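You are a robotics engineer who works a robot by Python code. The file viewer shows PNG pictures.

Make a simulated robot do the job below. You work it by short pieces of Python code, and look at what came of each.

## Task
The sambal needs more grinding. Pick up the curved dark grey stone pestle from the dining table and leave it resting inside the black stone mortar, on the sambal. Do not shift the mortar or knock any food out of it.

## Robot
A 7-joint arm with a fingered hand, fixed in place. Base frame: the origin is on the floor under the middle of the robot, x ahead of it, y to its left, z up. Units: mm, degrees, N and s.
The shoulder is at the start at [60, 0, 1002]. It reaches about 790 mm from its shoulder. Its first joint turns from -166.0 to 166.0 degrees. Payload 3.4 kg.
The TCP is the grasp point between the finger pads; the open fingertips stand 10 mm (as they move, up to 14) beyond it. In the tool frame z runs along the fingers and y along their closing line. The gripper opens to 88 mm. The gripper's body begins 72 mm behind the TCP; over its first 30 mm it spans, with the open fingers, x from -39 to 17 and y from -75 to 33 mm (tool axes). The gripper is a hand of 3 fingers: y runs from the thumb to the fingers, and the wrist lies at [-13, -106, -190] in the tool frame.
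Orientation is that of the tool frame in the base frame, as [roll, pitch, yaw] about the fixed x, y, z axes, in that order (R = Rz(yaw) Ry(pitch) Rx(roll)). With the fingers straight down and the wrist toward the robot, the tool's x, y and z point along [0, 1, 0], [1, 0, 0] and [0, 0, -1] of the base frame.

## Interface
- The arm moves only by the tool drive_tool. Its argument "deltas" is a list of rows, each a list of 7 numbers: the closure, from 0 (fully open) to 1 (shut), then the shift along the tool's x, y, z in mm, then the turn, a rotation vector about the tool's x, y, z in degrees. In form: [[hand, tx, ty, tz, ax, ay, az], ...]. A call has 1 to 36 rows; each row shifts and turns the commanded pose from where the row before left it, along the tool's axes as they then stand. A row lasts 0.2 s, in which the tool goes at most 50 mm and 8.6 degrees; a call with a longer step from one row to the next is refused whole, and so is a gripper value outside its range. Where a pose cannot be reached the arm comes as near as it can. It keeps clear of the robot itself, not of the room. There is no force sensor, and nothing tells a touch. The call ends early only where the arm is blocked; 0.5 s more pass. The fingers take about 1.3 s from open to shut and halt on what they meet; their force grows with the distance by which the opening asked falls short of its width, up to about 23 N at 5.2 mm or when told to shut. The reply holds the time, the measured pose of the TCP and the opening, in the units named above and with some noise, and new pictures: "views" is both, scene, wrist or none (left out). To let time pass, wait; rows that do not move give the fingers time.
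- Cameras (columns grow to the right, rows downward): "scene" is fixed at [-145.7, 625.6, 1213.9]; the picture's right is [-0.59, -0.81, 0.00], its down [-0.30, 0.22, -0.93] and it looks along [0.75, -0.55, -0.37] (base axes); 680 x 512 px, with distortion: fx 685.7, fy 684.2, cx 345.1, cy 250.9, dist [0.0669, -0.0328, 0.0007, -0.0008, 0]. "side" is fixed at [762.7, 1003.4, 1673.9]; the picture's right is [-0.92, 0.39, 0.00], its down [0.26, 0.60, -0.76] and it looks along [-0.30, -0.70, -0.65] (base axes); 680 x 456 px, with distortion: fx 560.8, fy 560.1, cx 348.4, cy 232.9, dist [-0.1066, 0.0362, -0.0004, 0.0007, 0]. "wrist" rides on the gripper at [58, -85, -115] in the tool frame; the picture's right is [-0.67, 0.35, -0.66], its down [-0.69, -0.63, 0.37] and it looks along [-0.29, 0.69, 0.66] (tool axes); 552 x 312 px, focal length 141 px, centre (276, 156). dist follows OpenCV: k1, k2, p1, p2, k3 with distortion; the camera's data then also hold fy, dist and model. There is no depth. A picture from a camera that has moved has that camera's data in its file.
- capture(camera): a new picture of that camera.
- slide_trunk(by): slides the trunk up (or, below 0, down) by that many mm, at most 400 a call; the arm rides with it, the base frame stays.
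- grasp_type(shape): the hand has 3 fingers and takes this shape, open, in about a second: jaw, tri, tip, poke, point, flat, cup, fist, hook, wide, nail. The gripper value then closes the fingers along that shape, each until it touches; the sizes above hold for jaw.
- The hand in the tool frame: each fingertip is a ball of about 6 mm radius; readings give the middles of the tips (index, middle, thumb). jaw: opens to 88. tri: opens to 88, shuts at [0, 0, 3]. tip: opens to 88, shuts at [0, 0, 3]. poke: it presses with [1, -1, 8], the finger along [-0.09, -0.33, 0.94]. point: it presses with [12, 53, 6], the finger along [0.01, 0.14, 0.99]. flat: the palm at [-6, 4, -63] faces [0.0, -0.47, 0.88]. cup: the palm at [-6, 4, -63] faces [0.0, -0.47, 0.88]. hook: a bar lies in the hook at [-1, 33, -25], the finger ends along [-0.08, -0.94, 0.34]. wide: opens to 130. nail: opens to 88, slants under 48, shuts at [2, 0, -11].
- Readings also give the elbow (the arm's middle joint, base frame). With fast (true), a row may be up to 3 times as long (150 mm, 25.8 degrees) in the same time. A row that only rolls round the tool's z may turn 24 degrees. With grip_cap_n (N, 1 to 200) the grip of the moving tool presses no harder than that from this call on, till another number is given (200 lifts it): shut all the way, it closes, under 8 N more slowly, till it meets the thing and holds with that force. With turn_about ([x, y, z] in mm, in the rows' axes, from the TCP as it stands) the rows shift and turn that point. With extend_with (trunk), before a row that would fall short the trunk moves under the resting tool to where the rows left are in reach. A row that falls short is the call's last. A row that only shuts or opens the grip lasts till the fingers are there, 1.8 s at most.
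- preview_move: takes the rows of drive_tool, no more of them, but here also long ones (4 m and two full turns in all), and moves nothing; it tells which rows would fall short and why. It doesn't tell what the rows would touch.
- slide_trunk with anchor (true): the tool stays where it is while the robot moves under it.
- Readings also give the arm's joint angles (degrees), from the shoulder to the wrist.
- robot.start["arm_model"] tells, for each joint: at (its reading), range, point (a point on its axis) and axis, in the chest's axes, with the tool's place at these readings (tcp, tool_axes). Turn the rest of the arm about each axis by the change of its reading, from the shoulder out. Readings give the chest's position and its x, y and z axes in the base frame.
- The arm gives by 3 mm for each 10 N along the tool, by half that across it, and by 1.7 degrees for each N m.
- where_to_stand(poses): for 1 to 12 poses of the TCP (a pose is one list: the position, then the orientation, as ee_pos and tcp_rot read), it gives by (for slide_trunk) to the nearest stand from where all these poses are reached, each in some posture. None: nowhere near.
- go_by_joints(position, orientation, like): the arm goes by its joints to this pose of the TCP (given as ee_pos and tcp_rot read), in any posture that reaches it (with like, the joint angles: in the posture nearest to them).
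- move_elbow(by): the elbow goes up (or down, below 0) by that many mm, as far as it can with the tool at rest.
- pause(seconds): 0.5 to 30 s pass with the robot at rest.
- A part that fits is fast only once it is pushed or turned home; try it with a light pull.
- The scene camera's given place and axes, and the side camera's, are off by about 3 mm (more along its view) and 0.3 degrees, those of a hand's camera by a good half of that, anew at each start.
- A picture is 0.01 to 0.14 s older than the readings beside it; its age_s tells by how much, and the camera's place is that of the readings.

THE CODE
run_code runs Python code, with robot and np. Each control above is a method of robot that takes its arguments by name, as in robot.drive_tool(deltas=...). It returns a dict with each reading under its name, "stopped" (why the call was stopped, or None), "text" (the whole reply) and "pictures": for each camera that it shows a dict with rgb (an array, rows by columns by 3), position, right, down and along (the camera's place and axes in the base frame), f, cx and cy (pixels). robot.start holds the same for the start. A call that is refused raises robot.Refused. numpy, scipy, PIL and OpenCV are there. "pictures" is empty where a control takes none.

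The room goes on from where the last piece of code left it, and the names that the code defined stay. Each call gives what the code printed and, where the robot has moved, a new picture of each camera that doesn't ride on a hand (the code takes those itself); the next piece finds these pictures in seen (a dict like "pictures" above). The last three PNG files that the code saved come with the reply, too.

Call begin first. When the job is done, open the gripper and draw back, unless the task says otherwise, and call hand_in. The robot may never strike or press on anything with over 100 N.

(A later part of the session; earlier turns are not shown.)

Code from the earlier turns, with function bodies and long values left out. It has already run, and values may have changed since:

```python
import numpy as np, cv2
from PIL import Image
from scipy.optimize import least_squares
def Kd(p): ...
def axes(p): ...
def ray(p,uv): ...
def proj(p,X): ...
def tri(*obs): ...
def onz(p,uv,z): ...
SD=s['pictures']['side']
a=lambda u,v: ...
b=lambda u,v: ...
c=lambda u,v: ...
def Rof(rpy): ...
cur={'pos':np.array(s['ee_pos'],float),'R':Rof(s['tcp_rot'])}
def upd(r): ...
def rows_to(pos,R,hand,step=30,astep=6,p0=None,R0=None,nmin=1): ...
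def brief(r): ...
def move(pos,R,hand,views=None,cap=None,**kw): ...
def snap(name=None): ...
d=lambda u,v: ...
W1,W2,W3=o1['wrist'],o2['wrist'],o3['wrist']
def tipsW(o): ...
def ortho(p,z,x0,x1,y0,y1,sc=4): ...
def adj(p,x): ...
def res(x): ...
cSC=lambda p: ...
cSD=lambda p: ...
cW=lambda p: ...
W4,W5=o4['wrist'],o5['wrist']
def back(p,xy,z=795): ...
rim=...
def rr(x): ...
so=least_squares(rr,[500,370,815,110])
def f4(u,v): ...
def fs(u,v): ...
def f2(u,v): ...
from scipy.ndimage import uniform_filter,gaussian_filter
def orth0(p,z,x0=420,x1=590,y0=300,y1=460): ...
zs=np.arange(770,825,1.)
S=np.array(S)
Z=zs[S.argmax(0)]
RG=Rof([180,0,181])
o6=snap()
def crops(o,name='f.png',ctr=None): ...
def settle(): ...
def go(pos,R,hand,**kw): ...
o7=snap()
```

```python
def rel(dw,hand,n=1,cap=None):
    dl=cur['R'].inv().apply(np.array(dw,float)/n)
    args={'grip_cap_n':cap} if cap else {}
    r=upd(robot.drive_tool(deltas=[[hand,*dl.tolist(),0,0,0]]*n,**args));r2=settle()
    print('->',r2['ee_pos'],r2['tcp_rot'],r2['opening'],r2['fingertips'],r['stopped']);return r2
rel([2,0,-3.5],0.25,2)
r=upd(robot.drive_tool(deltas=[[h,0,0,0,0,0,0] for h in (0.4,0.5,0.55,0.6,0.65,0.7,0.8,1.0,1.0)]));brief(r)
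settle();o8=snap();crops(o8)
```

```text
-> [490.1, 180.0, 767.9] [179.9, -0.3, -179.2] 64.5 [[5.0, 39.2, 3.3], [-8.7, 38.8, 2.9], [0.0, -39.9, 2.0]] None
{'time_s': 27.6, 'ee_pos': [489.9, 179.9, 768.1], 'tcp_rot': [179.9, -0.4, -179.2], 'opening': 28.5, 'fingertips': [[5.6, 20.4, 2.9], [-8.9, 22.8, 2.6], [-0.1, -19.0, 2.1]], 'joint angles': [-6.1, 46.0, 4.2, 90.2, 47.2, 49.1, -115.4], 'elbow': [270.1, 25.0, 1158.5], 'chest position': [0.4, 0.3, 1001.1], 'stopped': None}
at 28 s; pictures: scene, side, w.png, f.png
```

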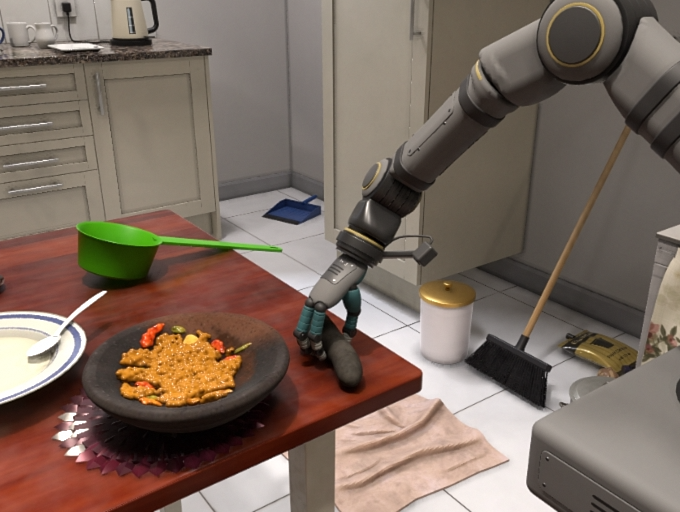

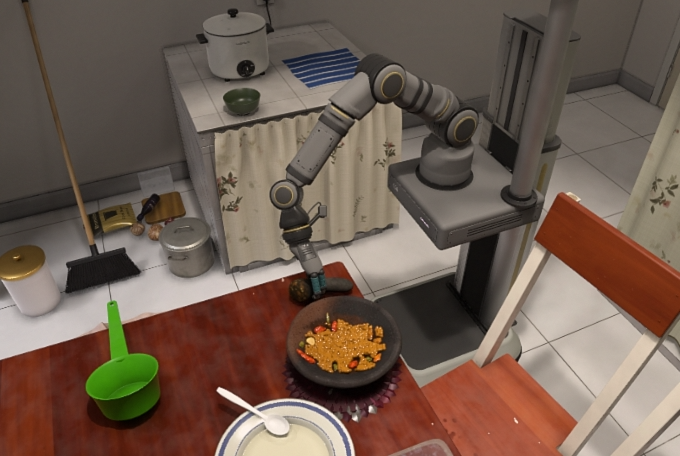

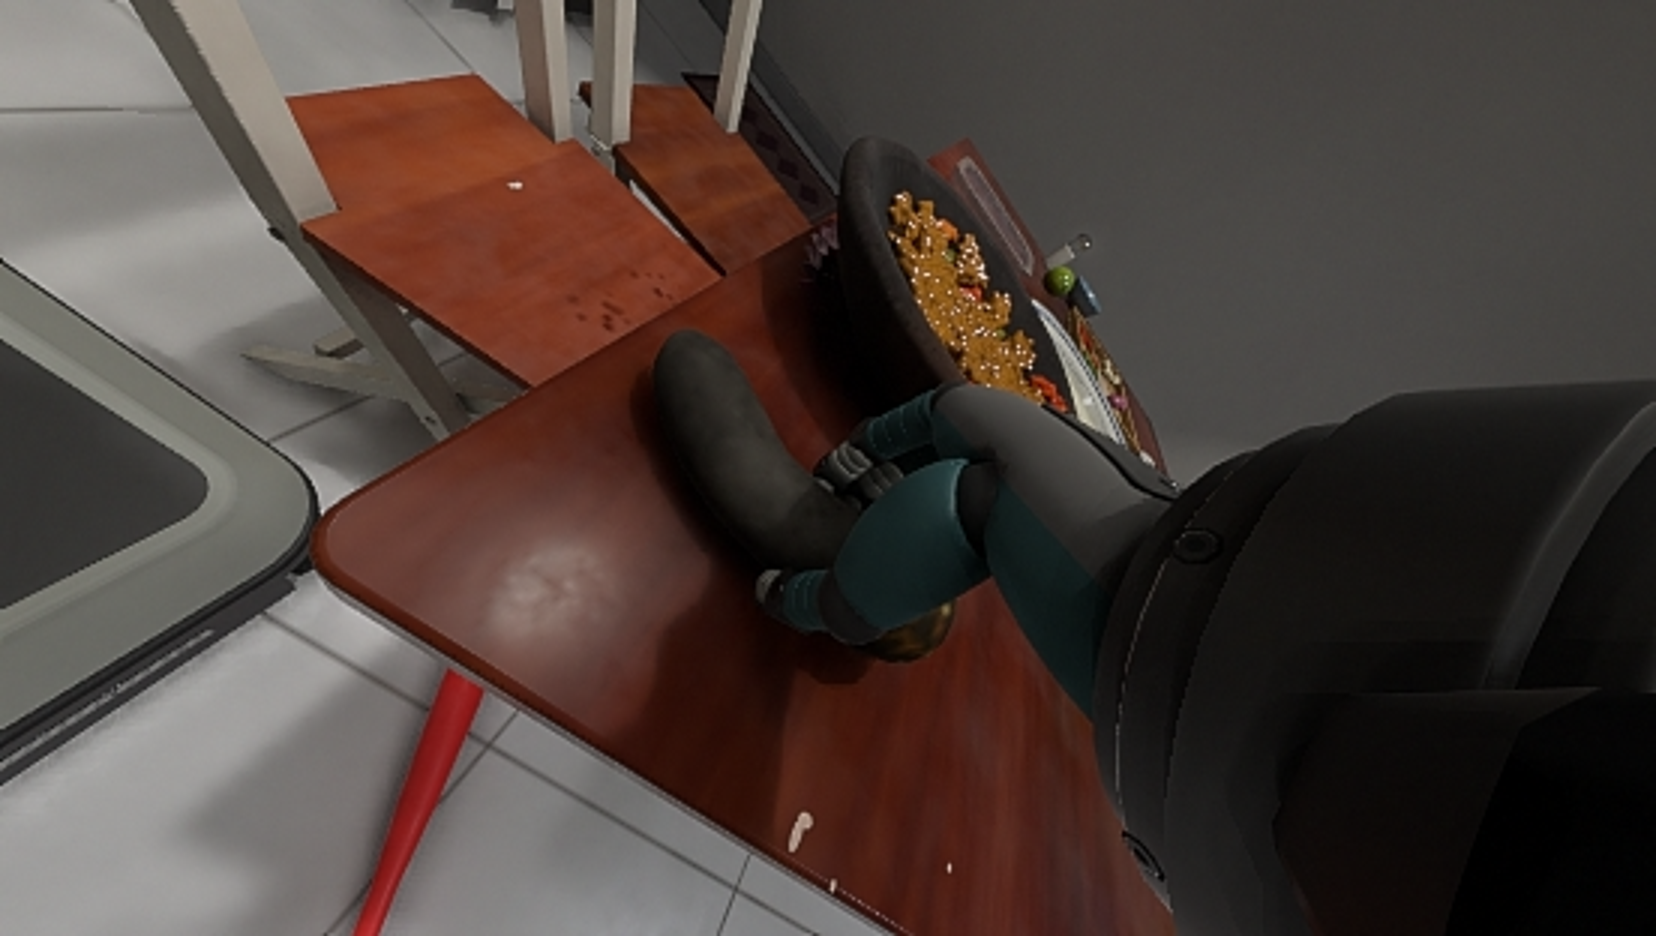

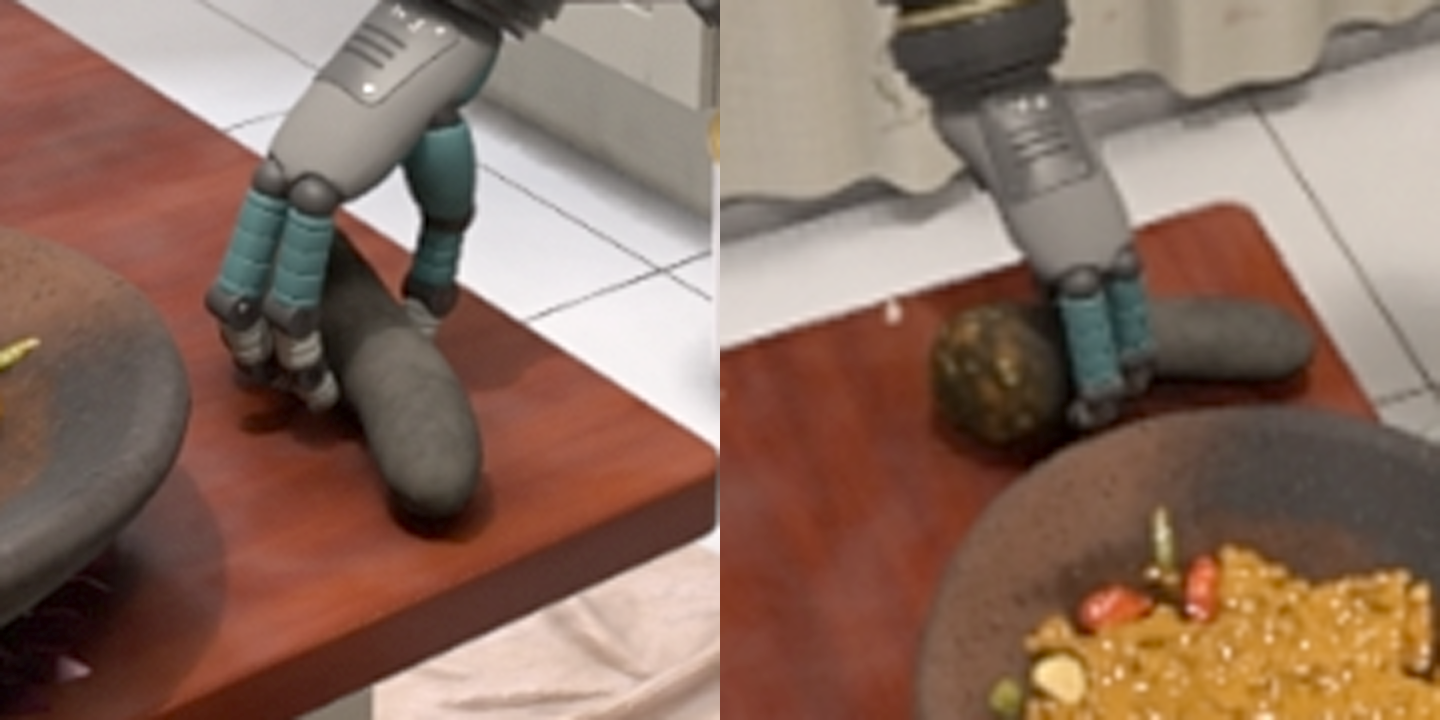

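```python
rel([0,0,15],1.0,5)
upd(robot.pause(seconds=1.5));brief(cur['r'])
o9=snap();crops(o9)
```

```text
-> [490.5, 180.5, 781.7] [179.9, -0.4, -179.2] 28.5 [[5.6, 20.4, 2.9], [-8.9, 22.8, 2.6], [-0.1, -19.0, 2.1]] None
{'time_s': 32.1, 'ee_pos': [490.5, 180.5, 781.7], 'tcp_rot': [179.9, -0.4, -179.2], 'opening': 28.5, 'fingertips': [[5.6, 20.4, 2.9], [-8.3, 22.2, 3.1], [-0.1, -19.0, 2.1]], 'joint angles': [-6.3, 44.1, 4.0, 90.4, 46.5, 50.3, -113.8], 'elbow': [262.3, 26.2, 1168.0], 'chest position': [0.4, 0.3, 1001.1], 'stopped': None}
at 32 s; pictures: scene, side, w.png, f.png
```

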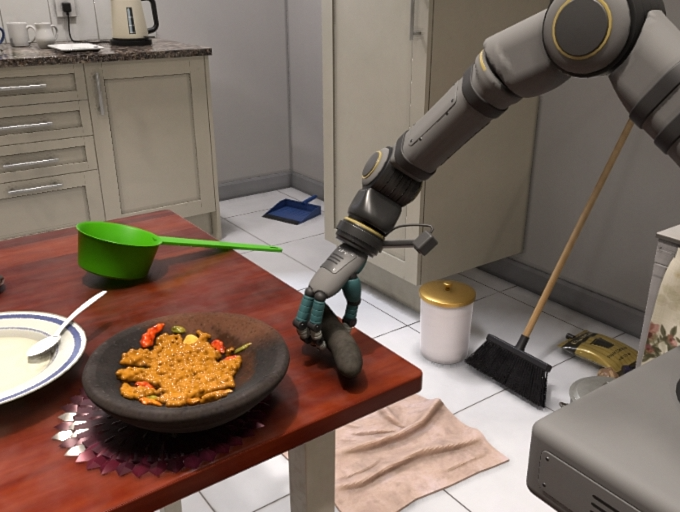

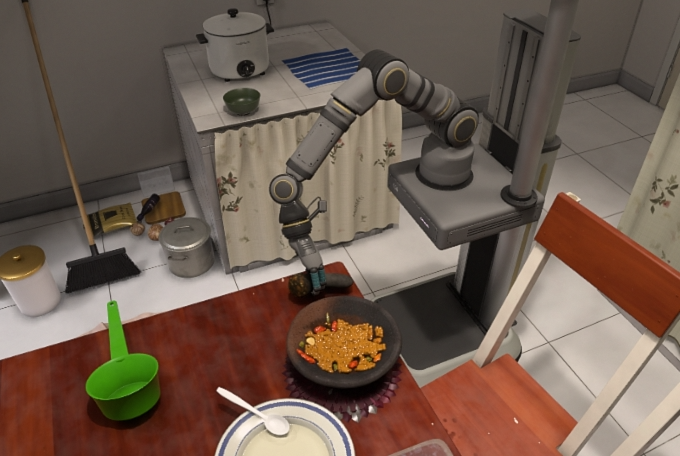

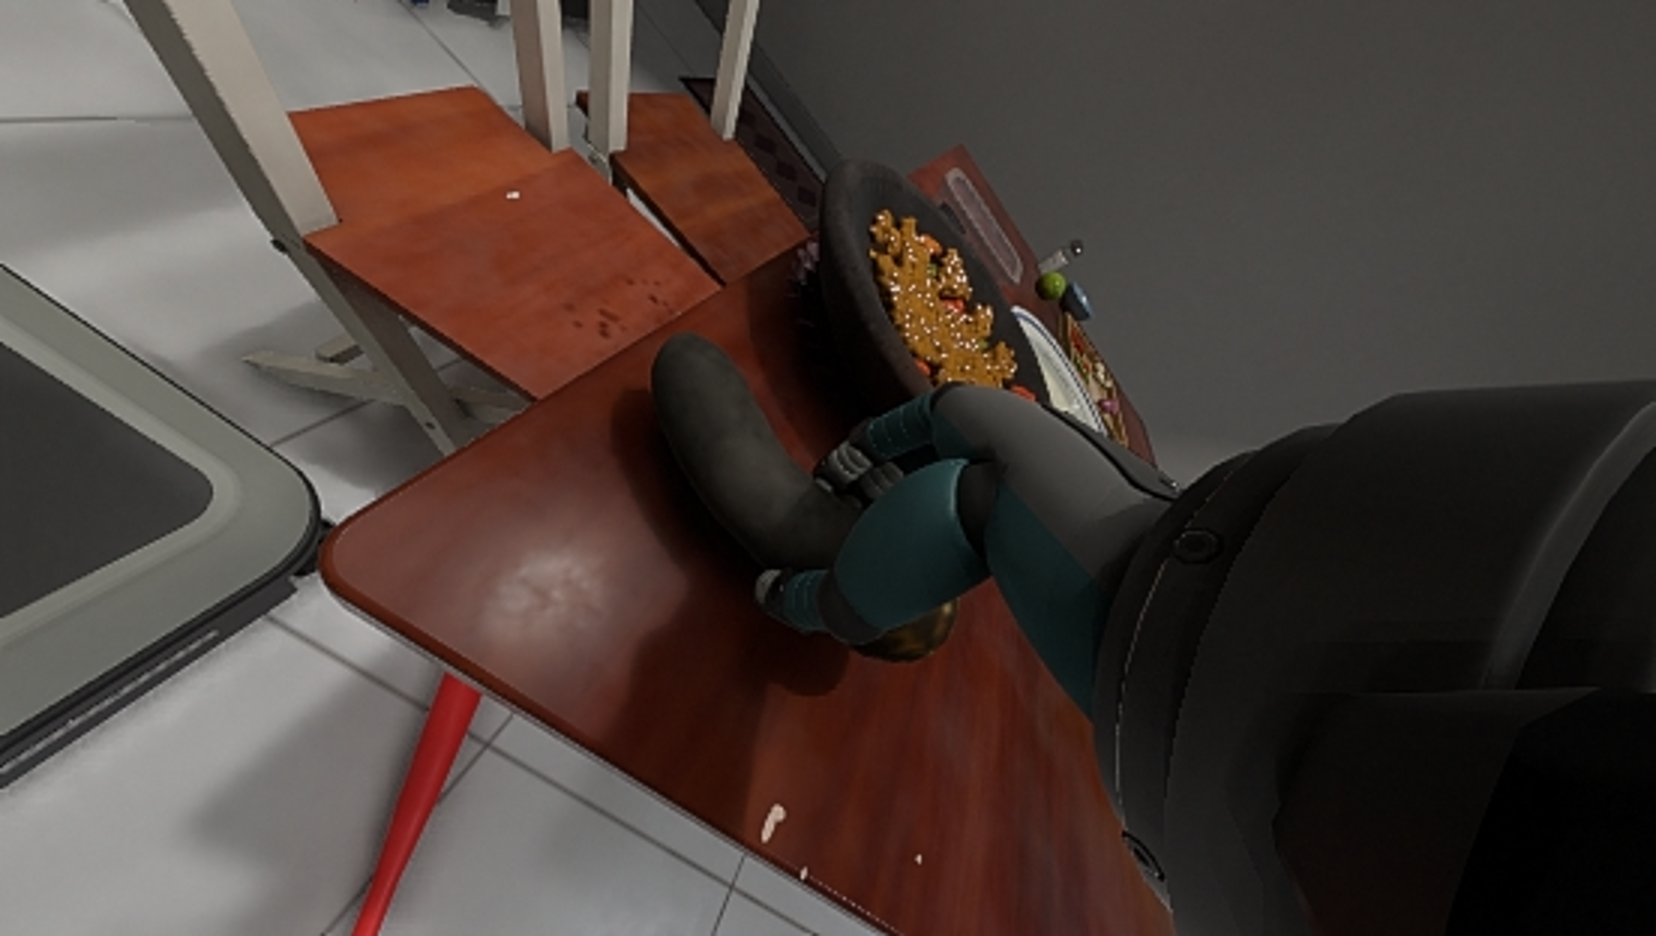

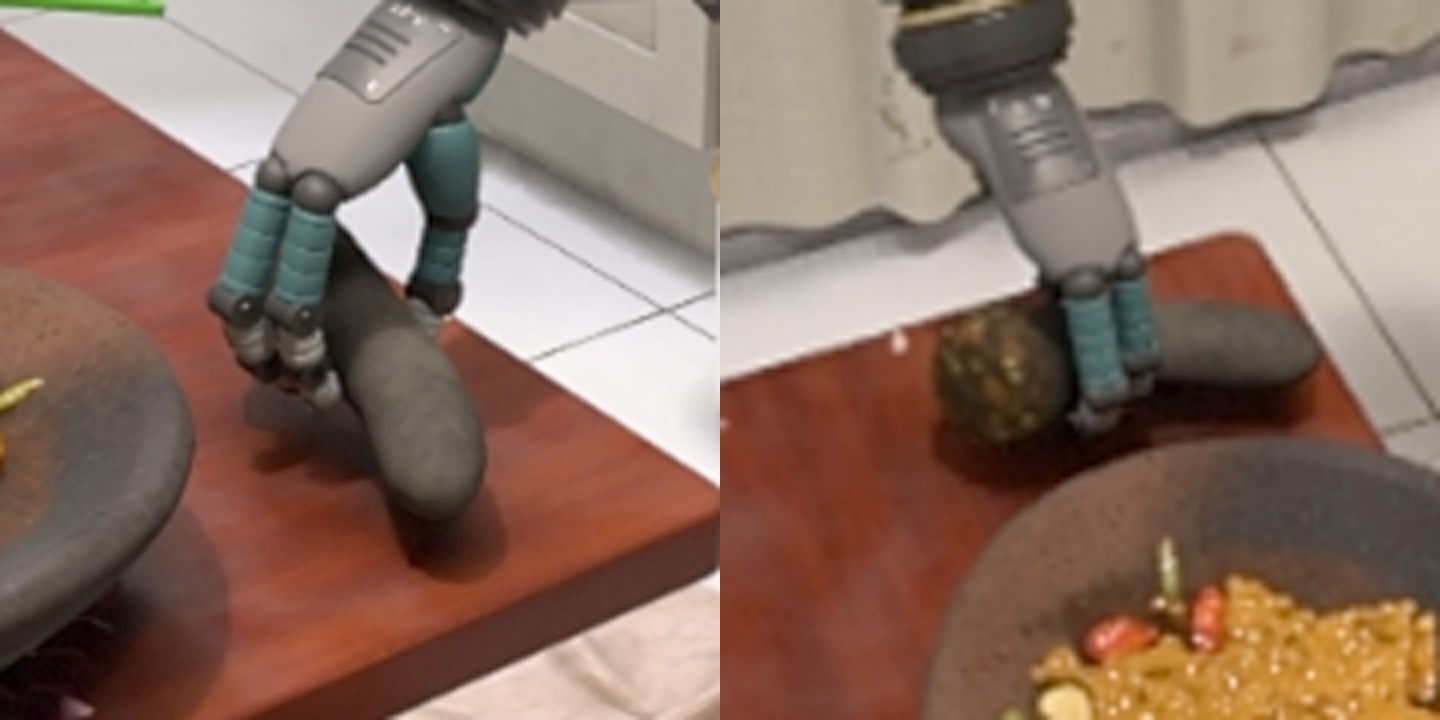

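```python
rel([0,0,83],1.0,9)
rows=rows_to([508,364,865],RG,1.0,step=12)
pv=robot.preview_move(deltas=rows);print(pv['text'])
if 'every row is in reach' in pv['text']:
    r=upd(robot.drive_tool(deltas=rows));settle();brief(cur['r'])
o10=snap();crops(o10,ctr=[500,370,830])
```

```text
-> [487.4, 180.3, 864.5] [179.9, -0.3, -179.1] 28.0 [[6.0, 21.6, 2.4], [-8.3, 22.2, 3.1], [1.9, -19.6, 2.2]] None
every row is in reach
fingertips at the last pose, as now bent (base frame): [[504.0, 387.0, 861.0], [519.0, 387.0, 861.0], [510.0, 346.0, 862.0]]
{'time_s': 39.2, 'ee_pos': [509.9, 364.8, 865.6], 'tcp_rot': [-179.6, 0.1, -179.1], 'opening': 26.5, 'fingertips': [[5.9, 20.9, 3.1], [-8.3, 22.2, 3.1], [0.3, -18.7, 2.0]], 'joint angles': [-28.0, 53.1, 2.3, 57.2, 36.7, 56.5, -79.0], 'elbow': [261.8, 108.2, 1128.0], 'chest position': [0.5, 0.8, 1002.5], 'stopped': None}
at 39 s; pictures: scene, side, w.png, f.png
```

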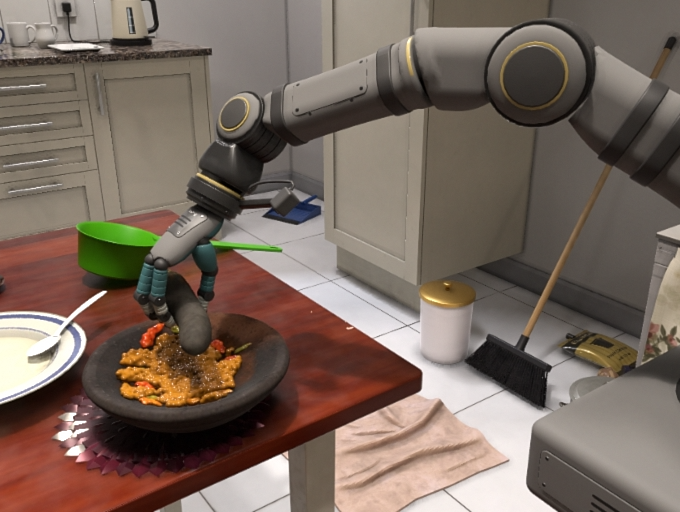

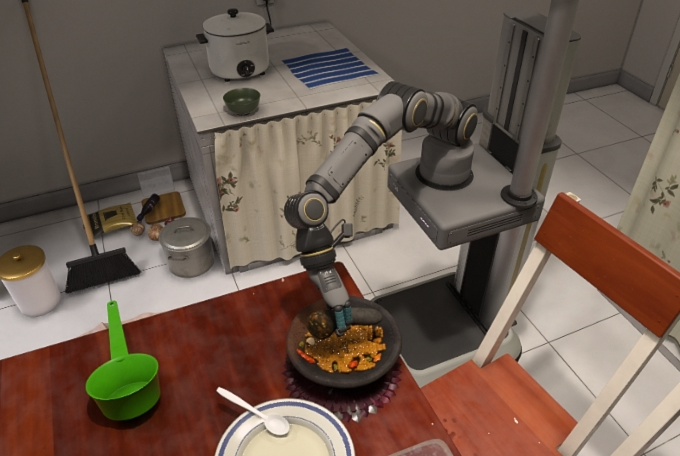

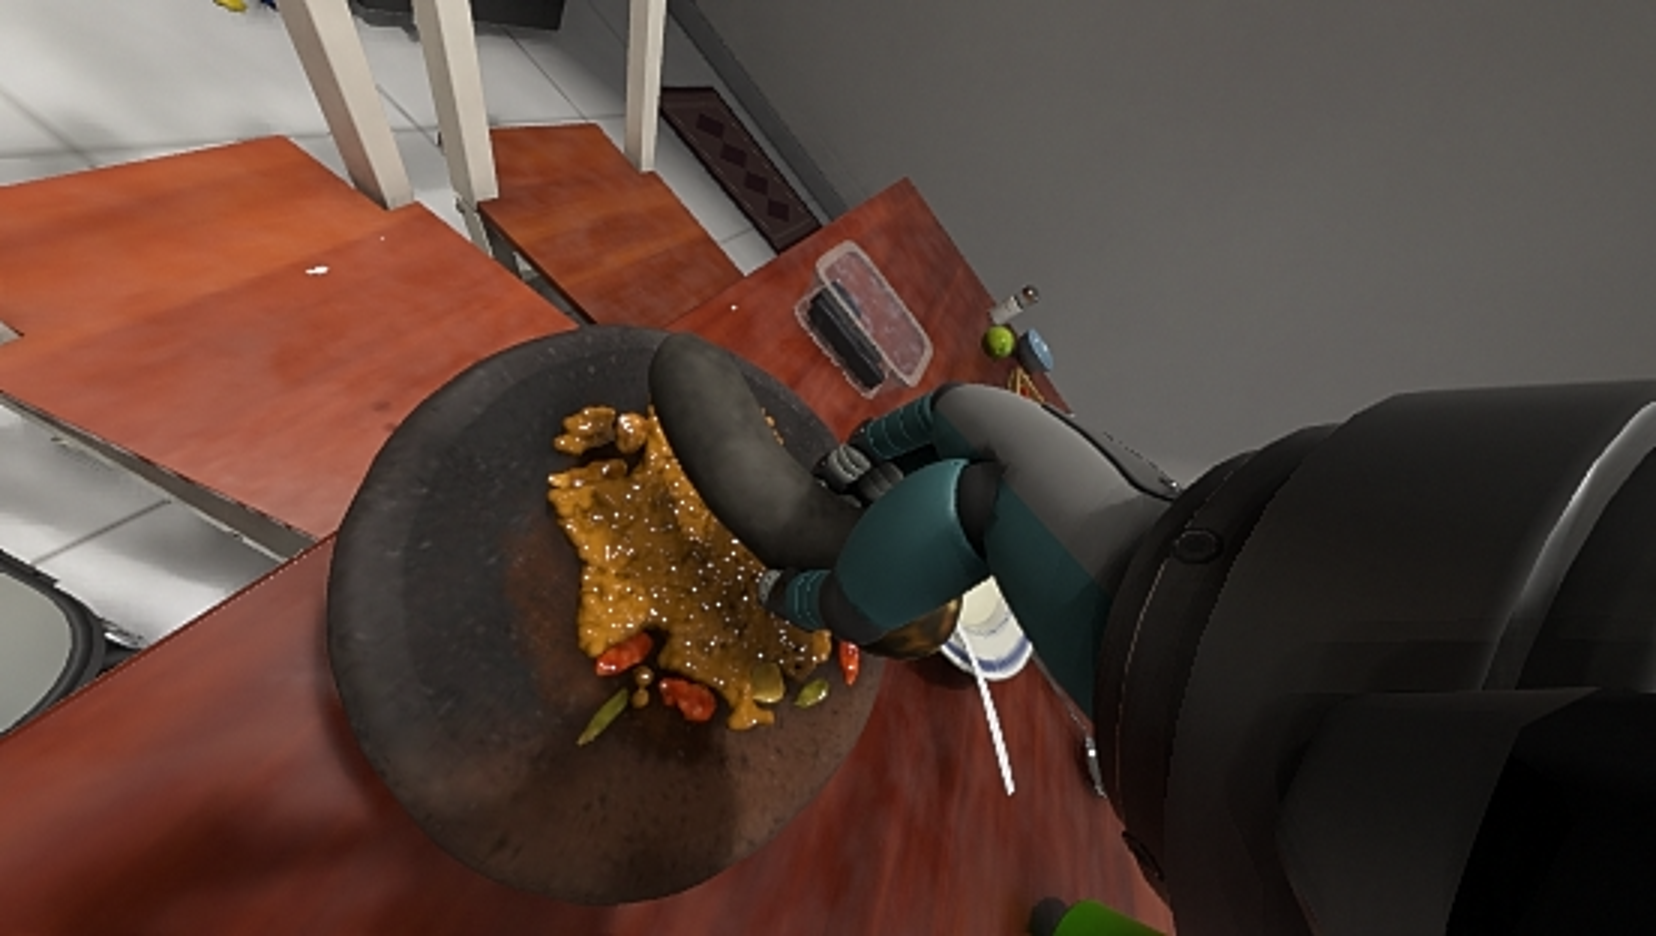

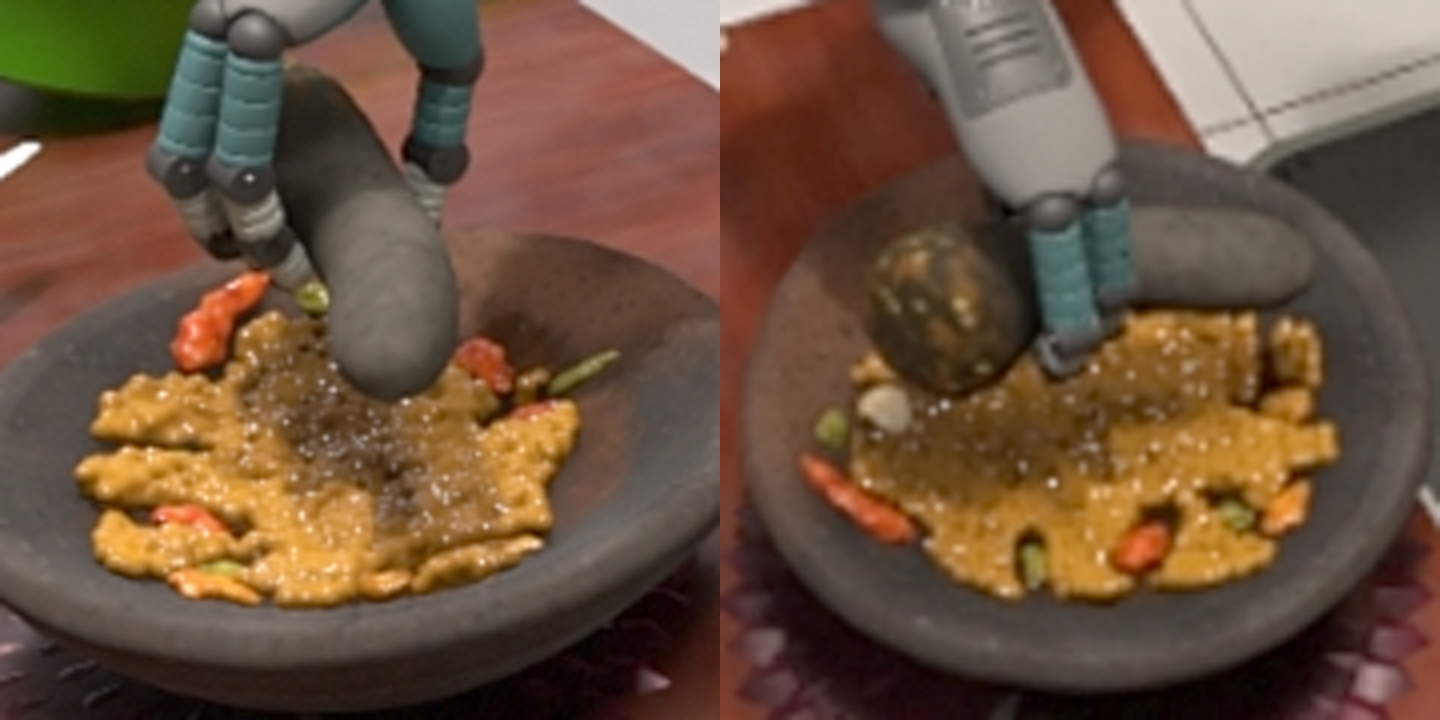

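```python
rel([-1,0,-39],1.0,8)
def wc(o,k=5): 
    im=cv2.resize(o['wrist']['rgb'][90:240,190:340],None,fx=k,fy=k,interpolation=cv2.INTER_CUBIC)
    return (255*(im/255.)**0.7).astype(np.uint8)
oa=snap()
rel([0,0,-4],1.0,2);ob=snap()
crops(ob,ctr=[500,370,820])
Image.fromarray(np.hstack([wc(o,4) for o in (o10,oa,ob)])).save('w.png')
```

```text
-> [510.2, 366.3, 824.6] [-179.5, 0.2, -179.1] 26.5 [[5.9, 20.9, 3.1], [-8.3, 22.2, 3.1], [0.3, -18.7, 2.0]] None
-> [510.7, 366.9, 820.8] [-179.5, 0.2, -179.1] 26.5 [[5.9, 20.9, 3.1], [-8.3, 22.2, 3.1], [0.3, -18.7, 2.0]] None
at 43 s; pictures: scene, side, f.png, w.png
```

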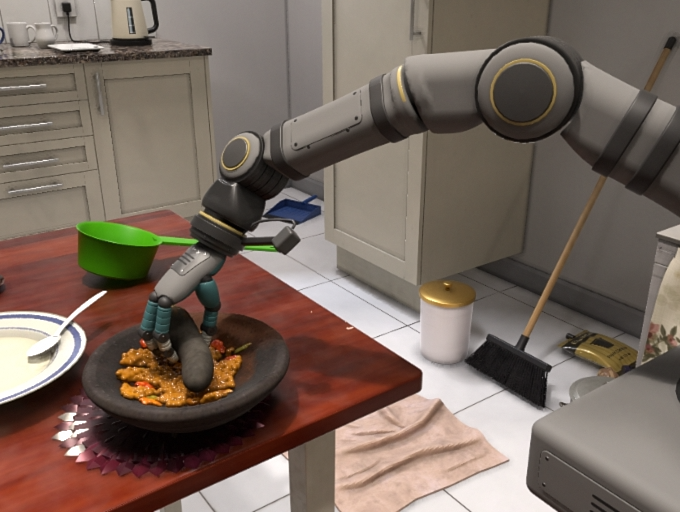

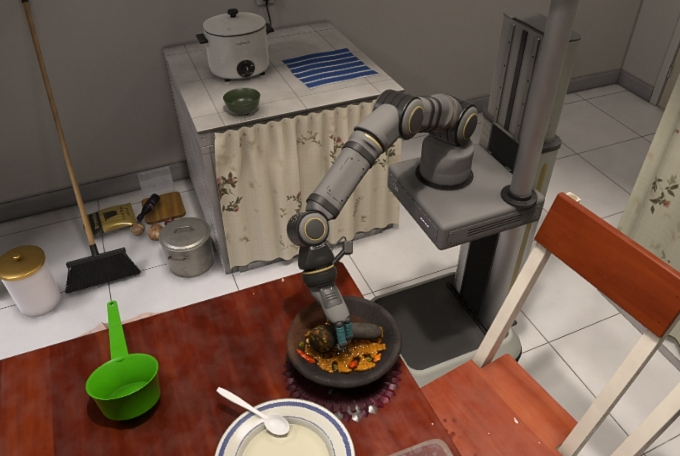

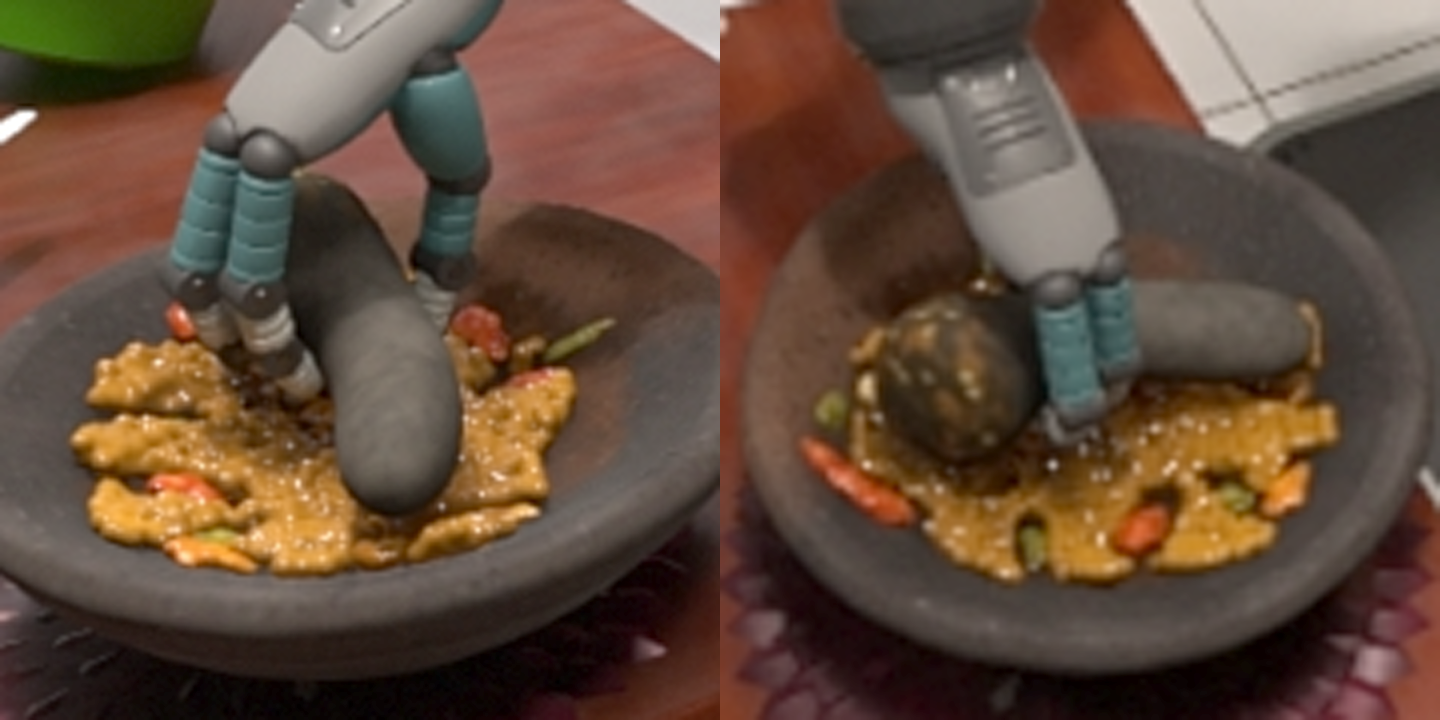

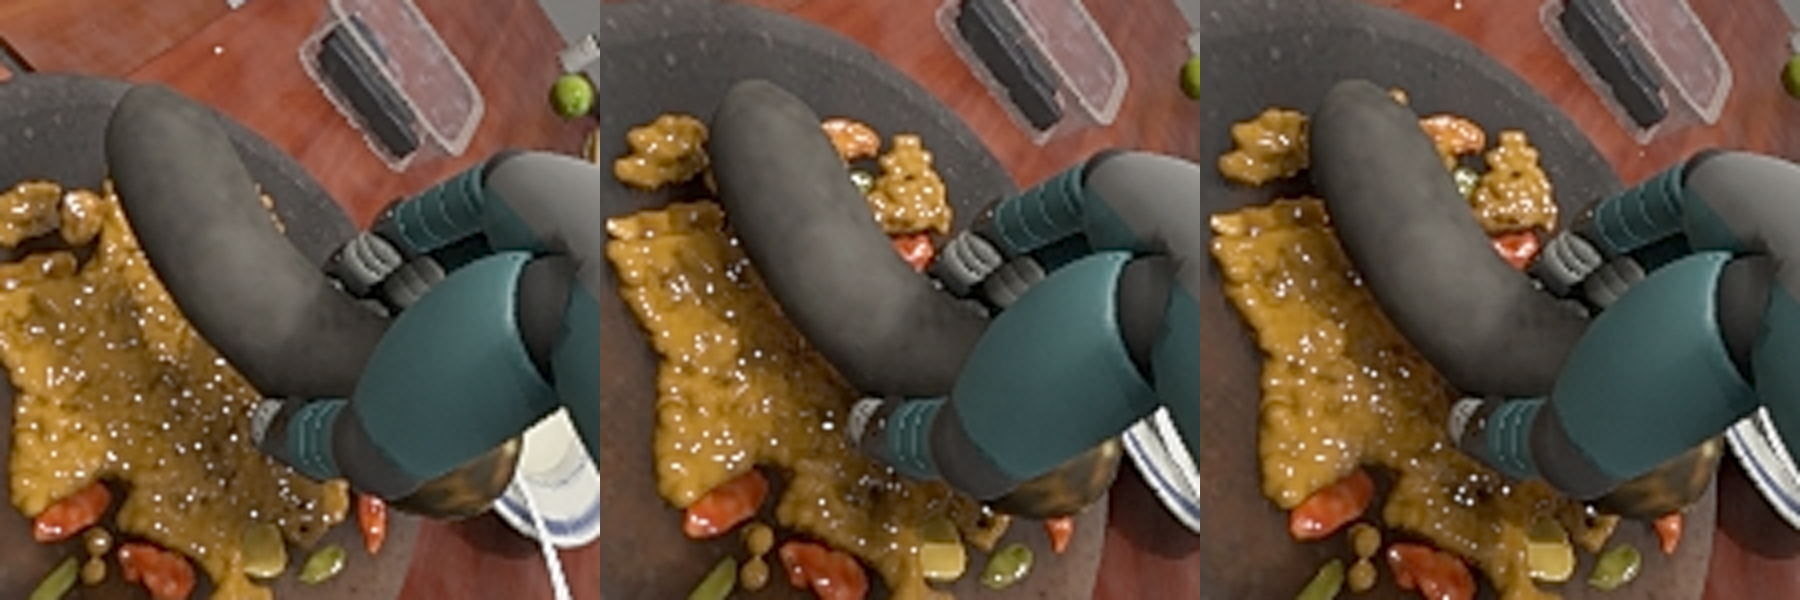

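```python
rel([0,0,-2.5],1.0,2);oc=snap()
rel([0,0,-2.5],1.0,2);od=snap()
crops(od,ctr=[500,370,820])
Image.fromarray(np.hstack([wc(o,4) for o in (ob,oc,od)])).save('w.png')
```

```text
-> [509.6, 366.0, 818.2] [-179.5, 0.2, -179.1] 26.5 [[5.9, 20.9, 3.1], [-8.3, 22.2, 3.1], [0.3, -18.7, 2.0]] None
-> [509.5, 365.2, 816.2] [-179.5, 0.2, -179.1] 26.4 [[5.9, 20.9, 3.1], [-8.5, 21.2, 3.1], [1.5, -19.1, 2.2]] None
at 46 s; pictures: scene, side, f.png, w.png
```

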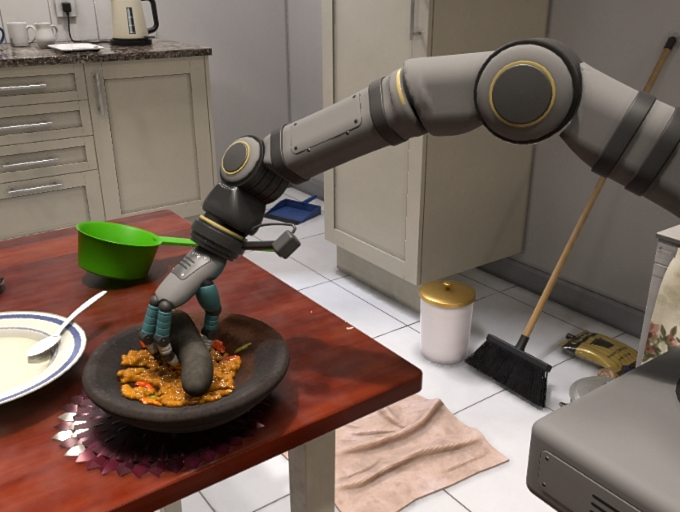

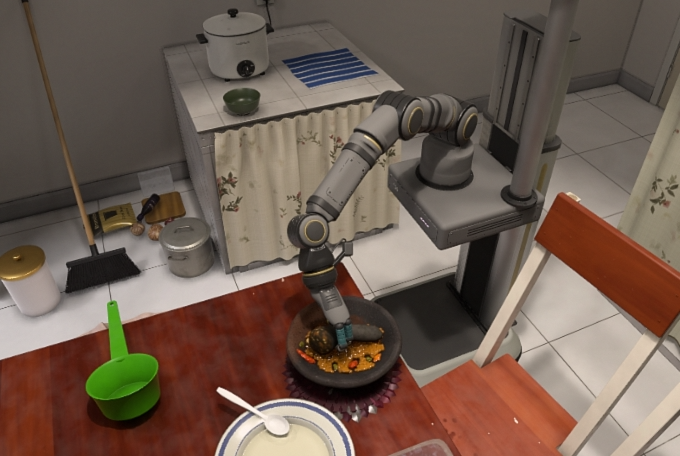

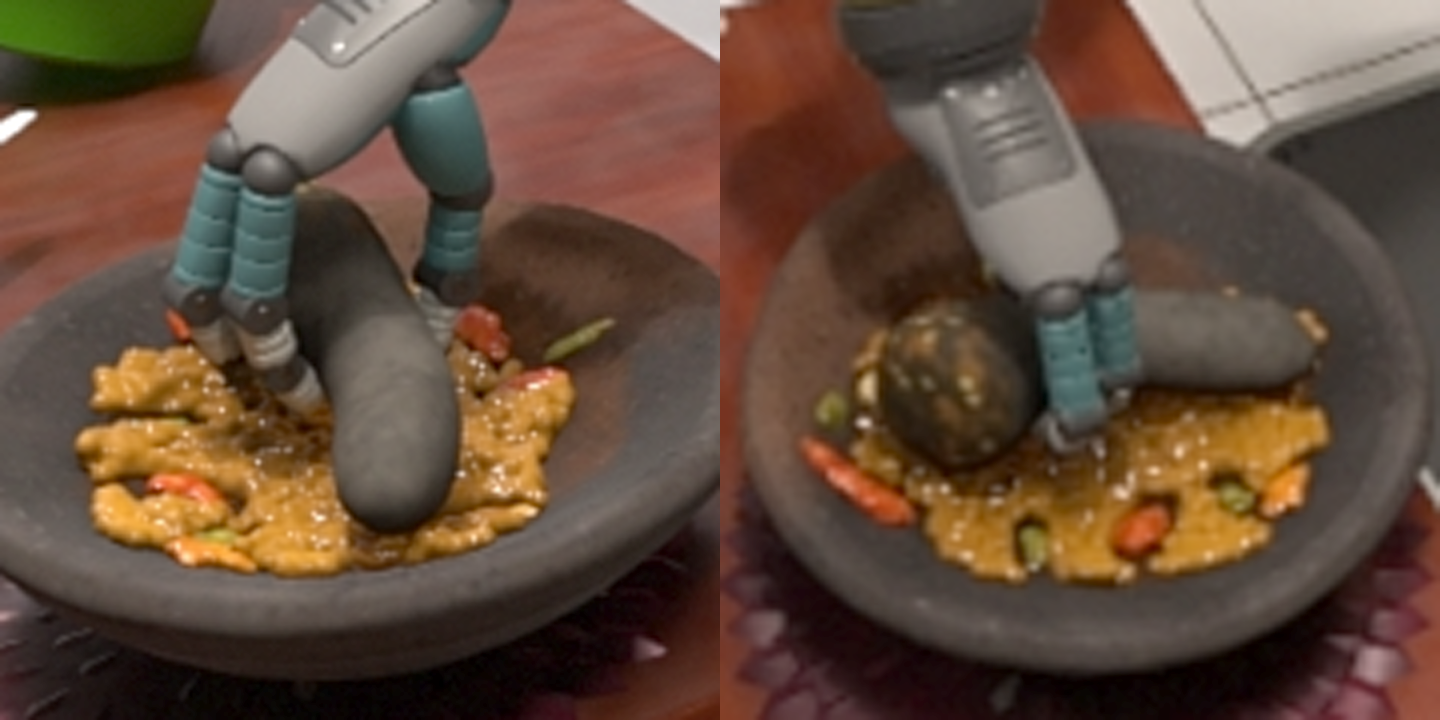

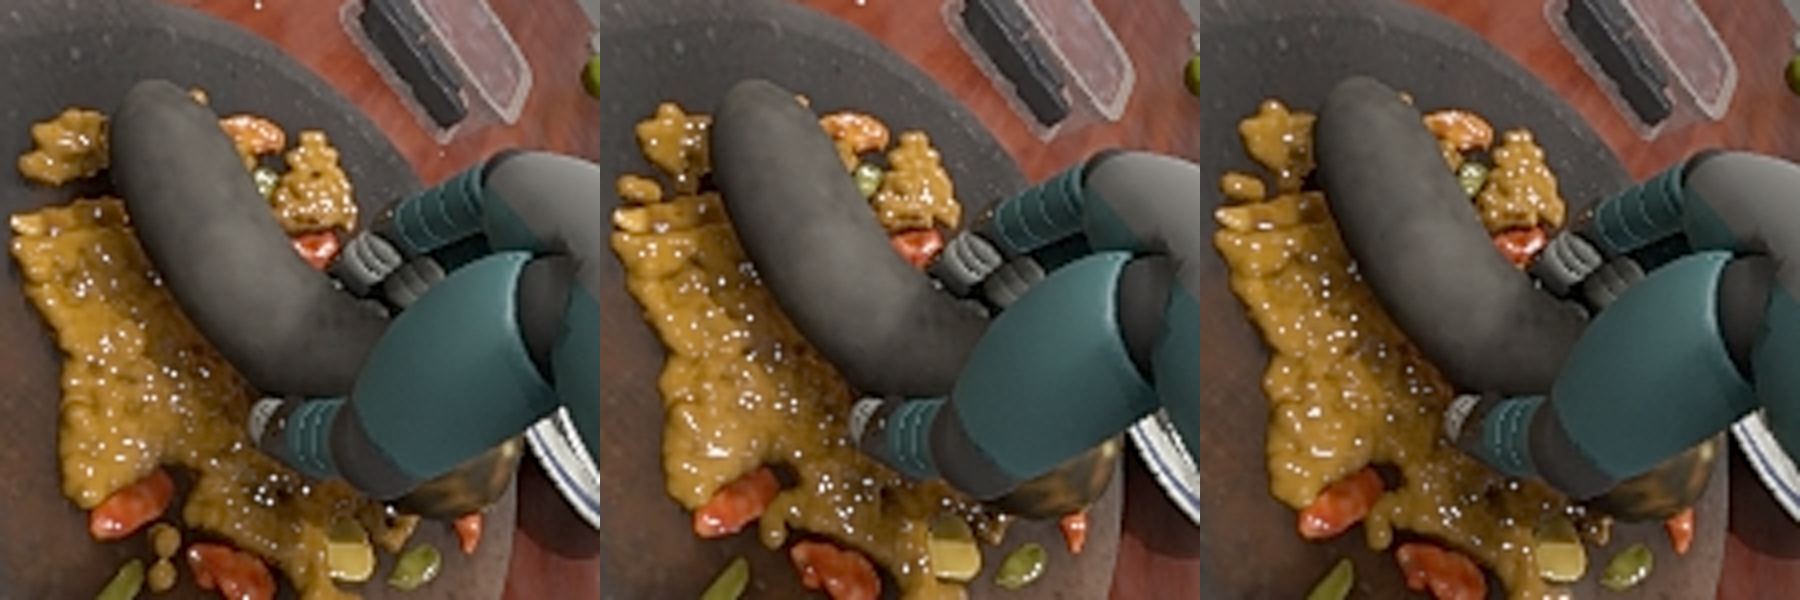

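```python
rel([0,0,-2.5],1.0,2);oe=snap()
crops(oe,ctr=[500,370,820])
Image.fromarray(np.hstack([wc(o,4) for o in (oc,od,oe)])).save('w.png')
```

```text
-> [509.3, 365.5, 812.9] [-179.5, 0.2, -179.1] 26.4 [[5.9, 20.9, 3.1], [-8.5, 21.2, 3.1], [1.5, -19.1, 2.2]] None
at 48 s; pictures: scene, side, f.png, w.png
```

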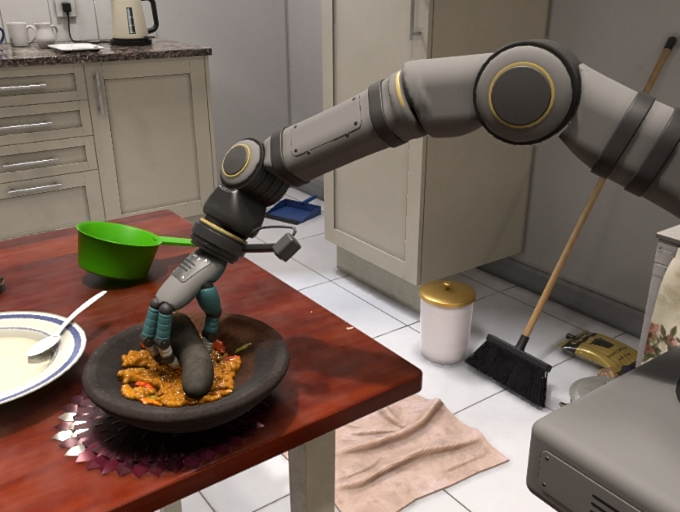

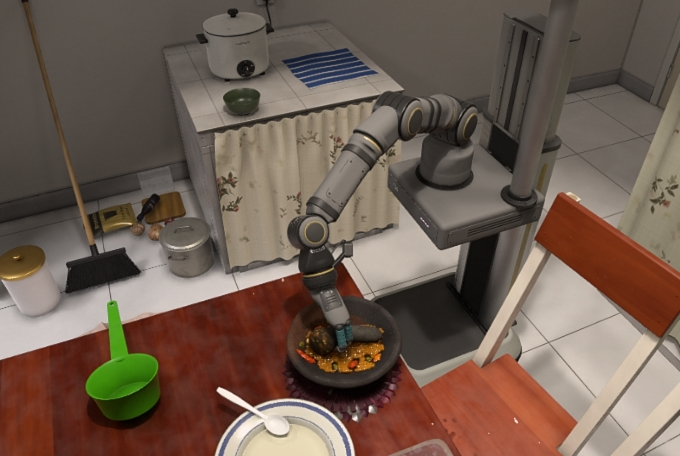

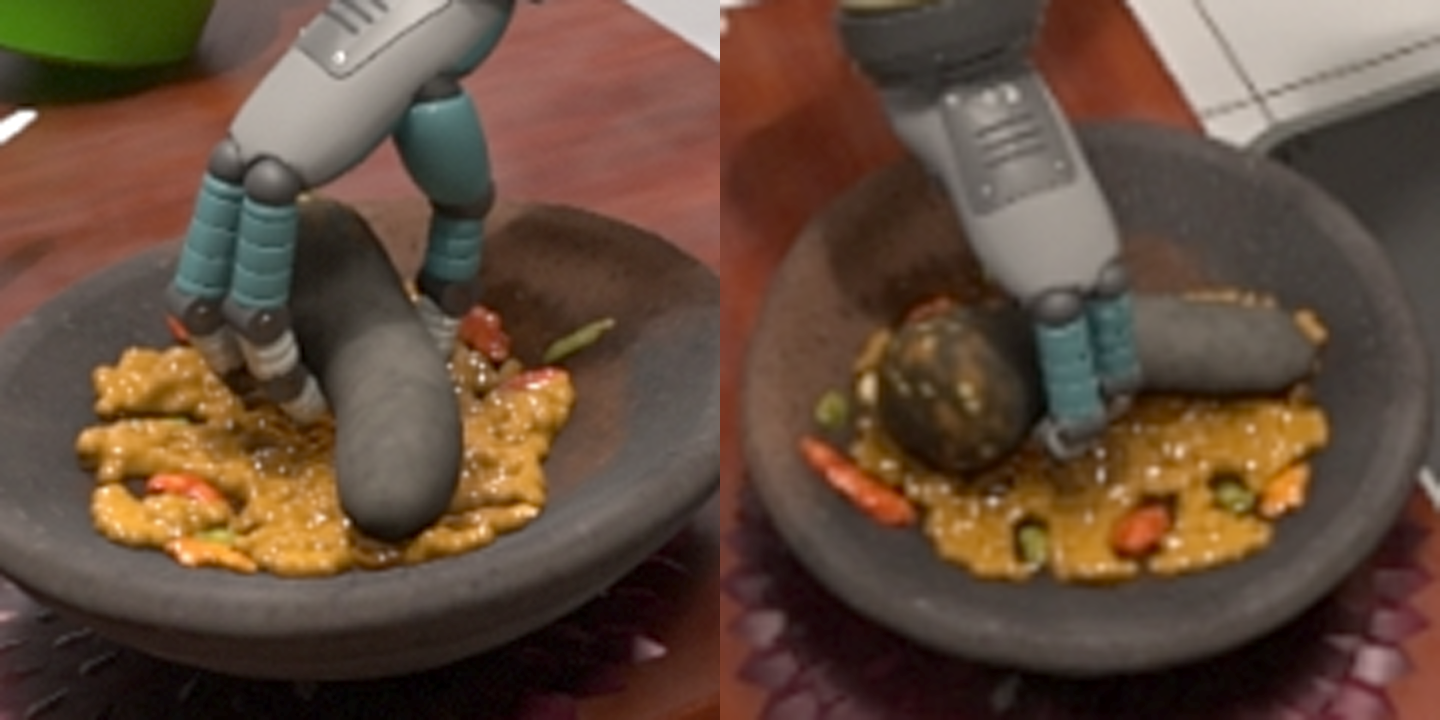

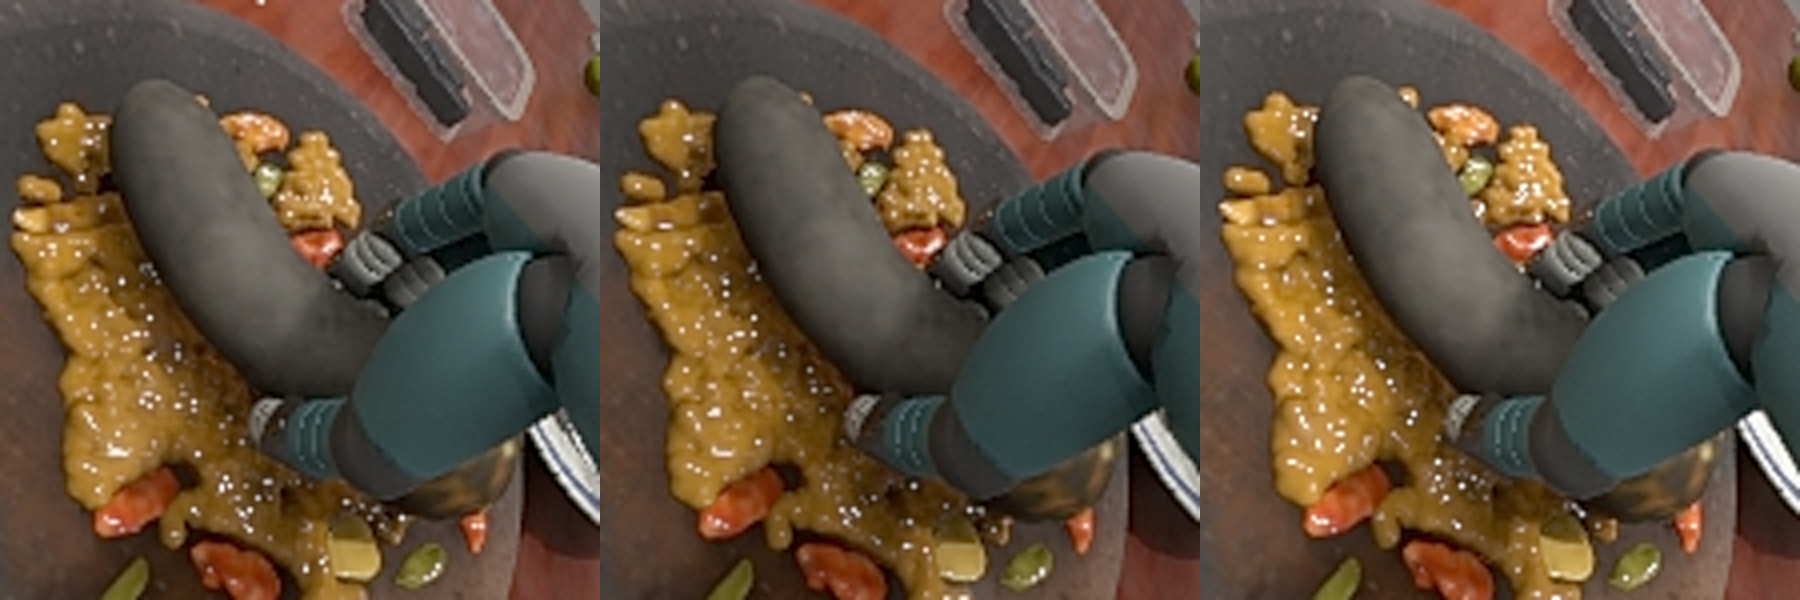

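```python
rel([0,0,-2.5],1.0,2);of=snap()
crops(of,ctr=[500,370,820])
Image.fromarray(np.hstack([wc(o,4) for o in (od,oe,of)])).save('w.png')
```

```text
-> [510.4, 364.7, 810.6] [-179.5, 0.1, -179.1] 26.4 [[5.3, 19.8, 3.1], [-8.5, 21.2, 3.1], [1.5, -19.1, 2.2]] None
at 49 s; pictures: scene, side, f.png, w.png
```

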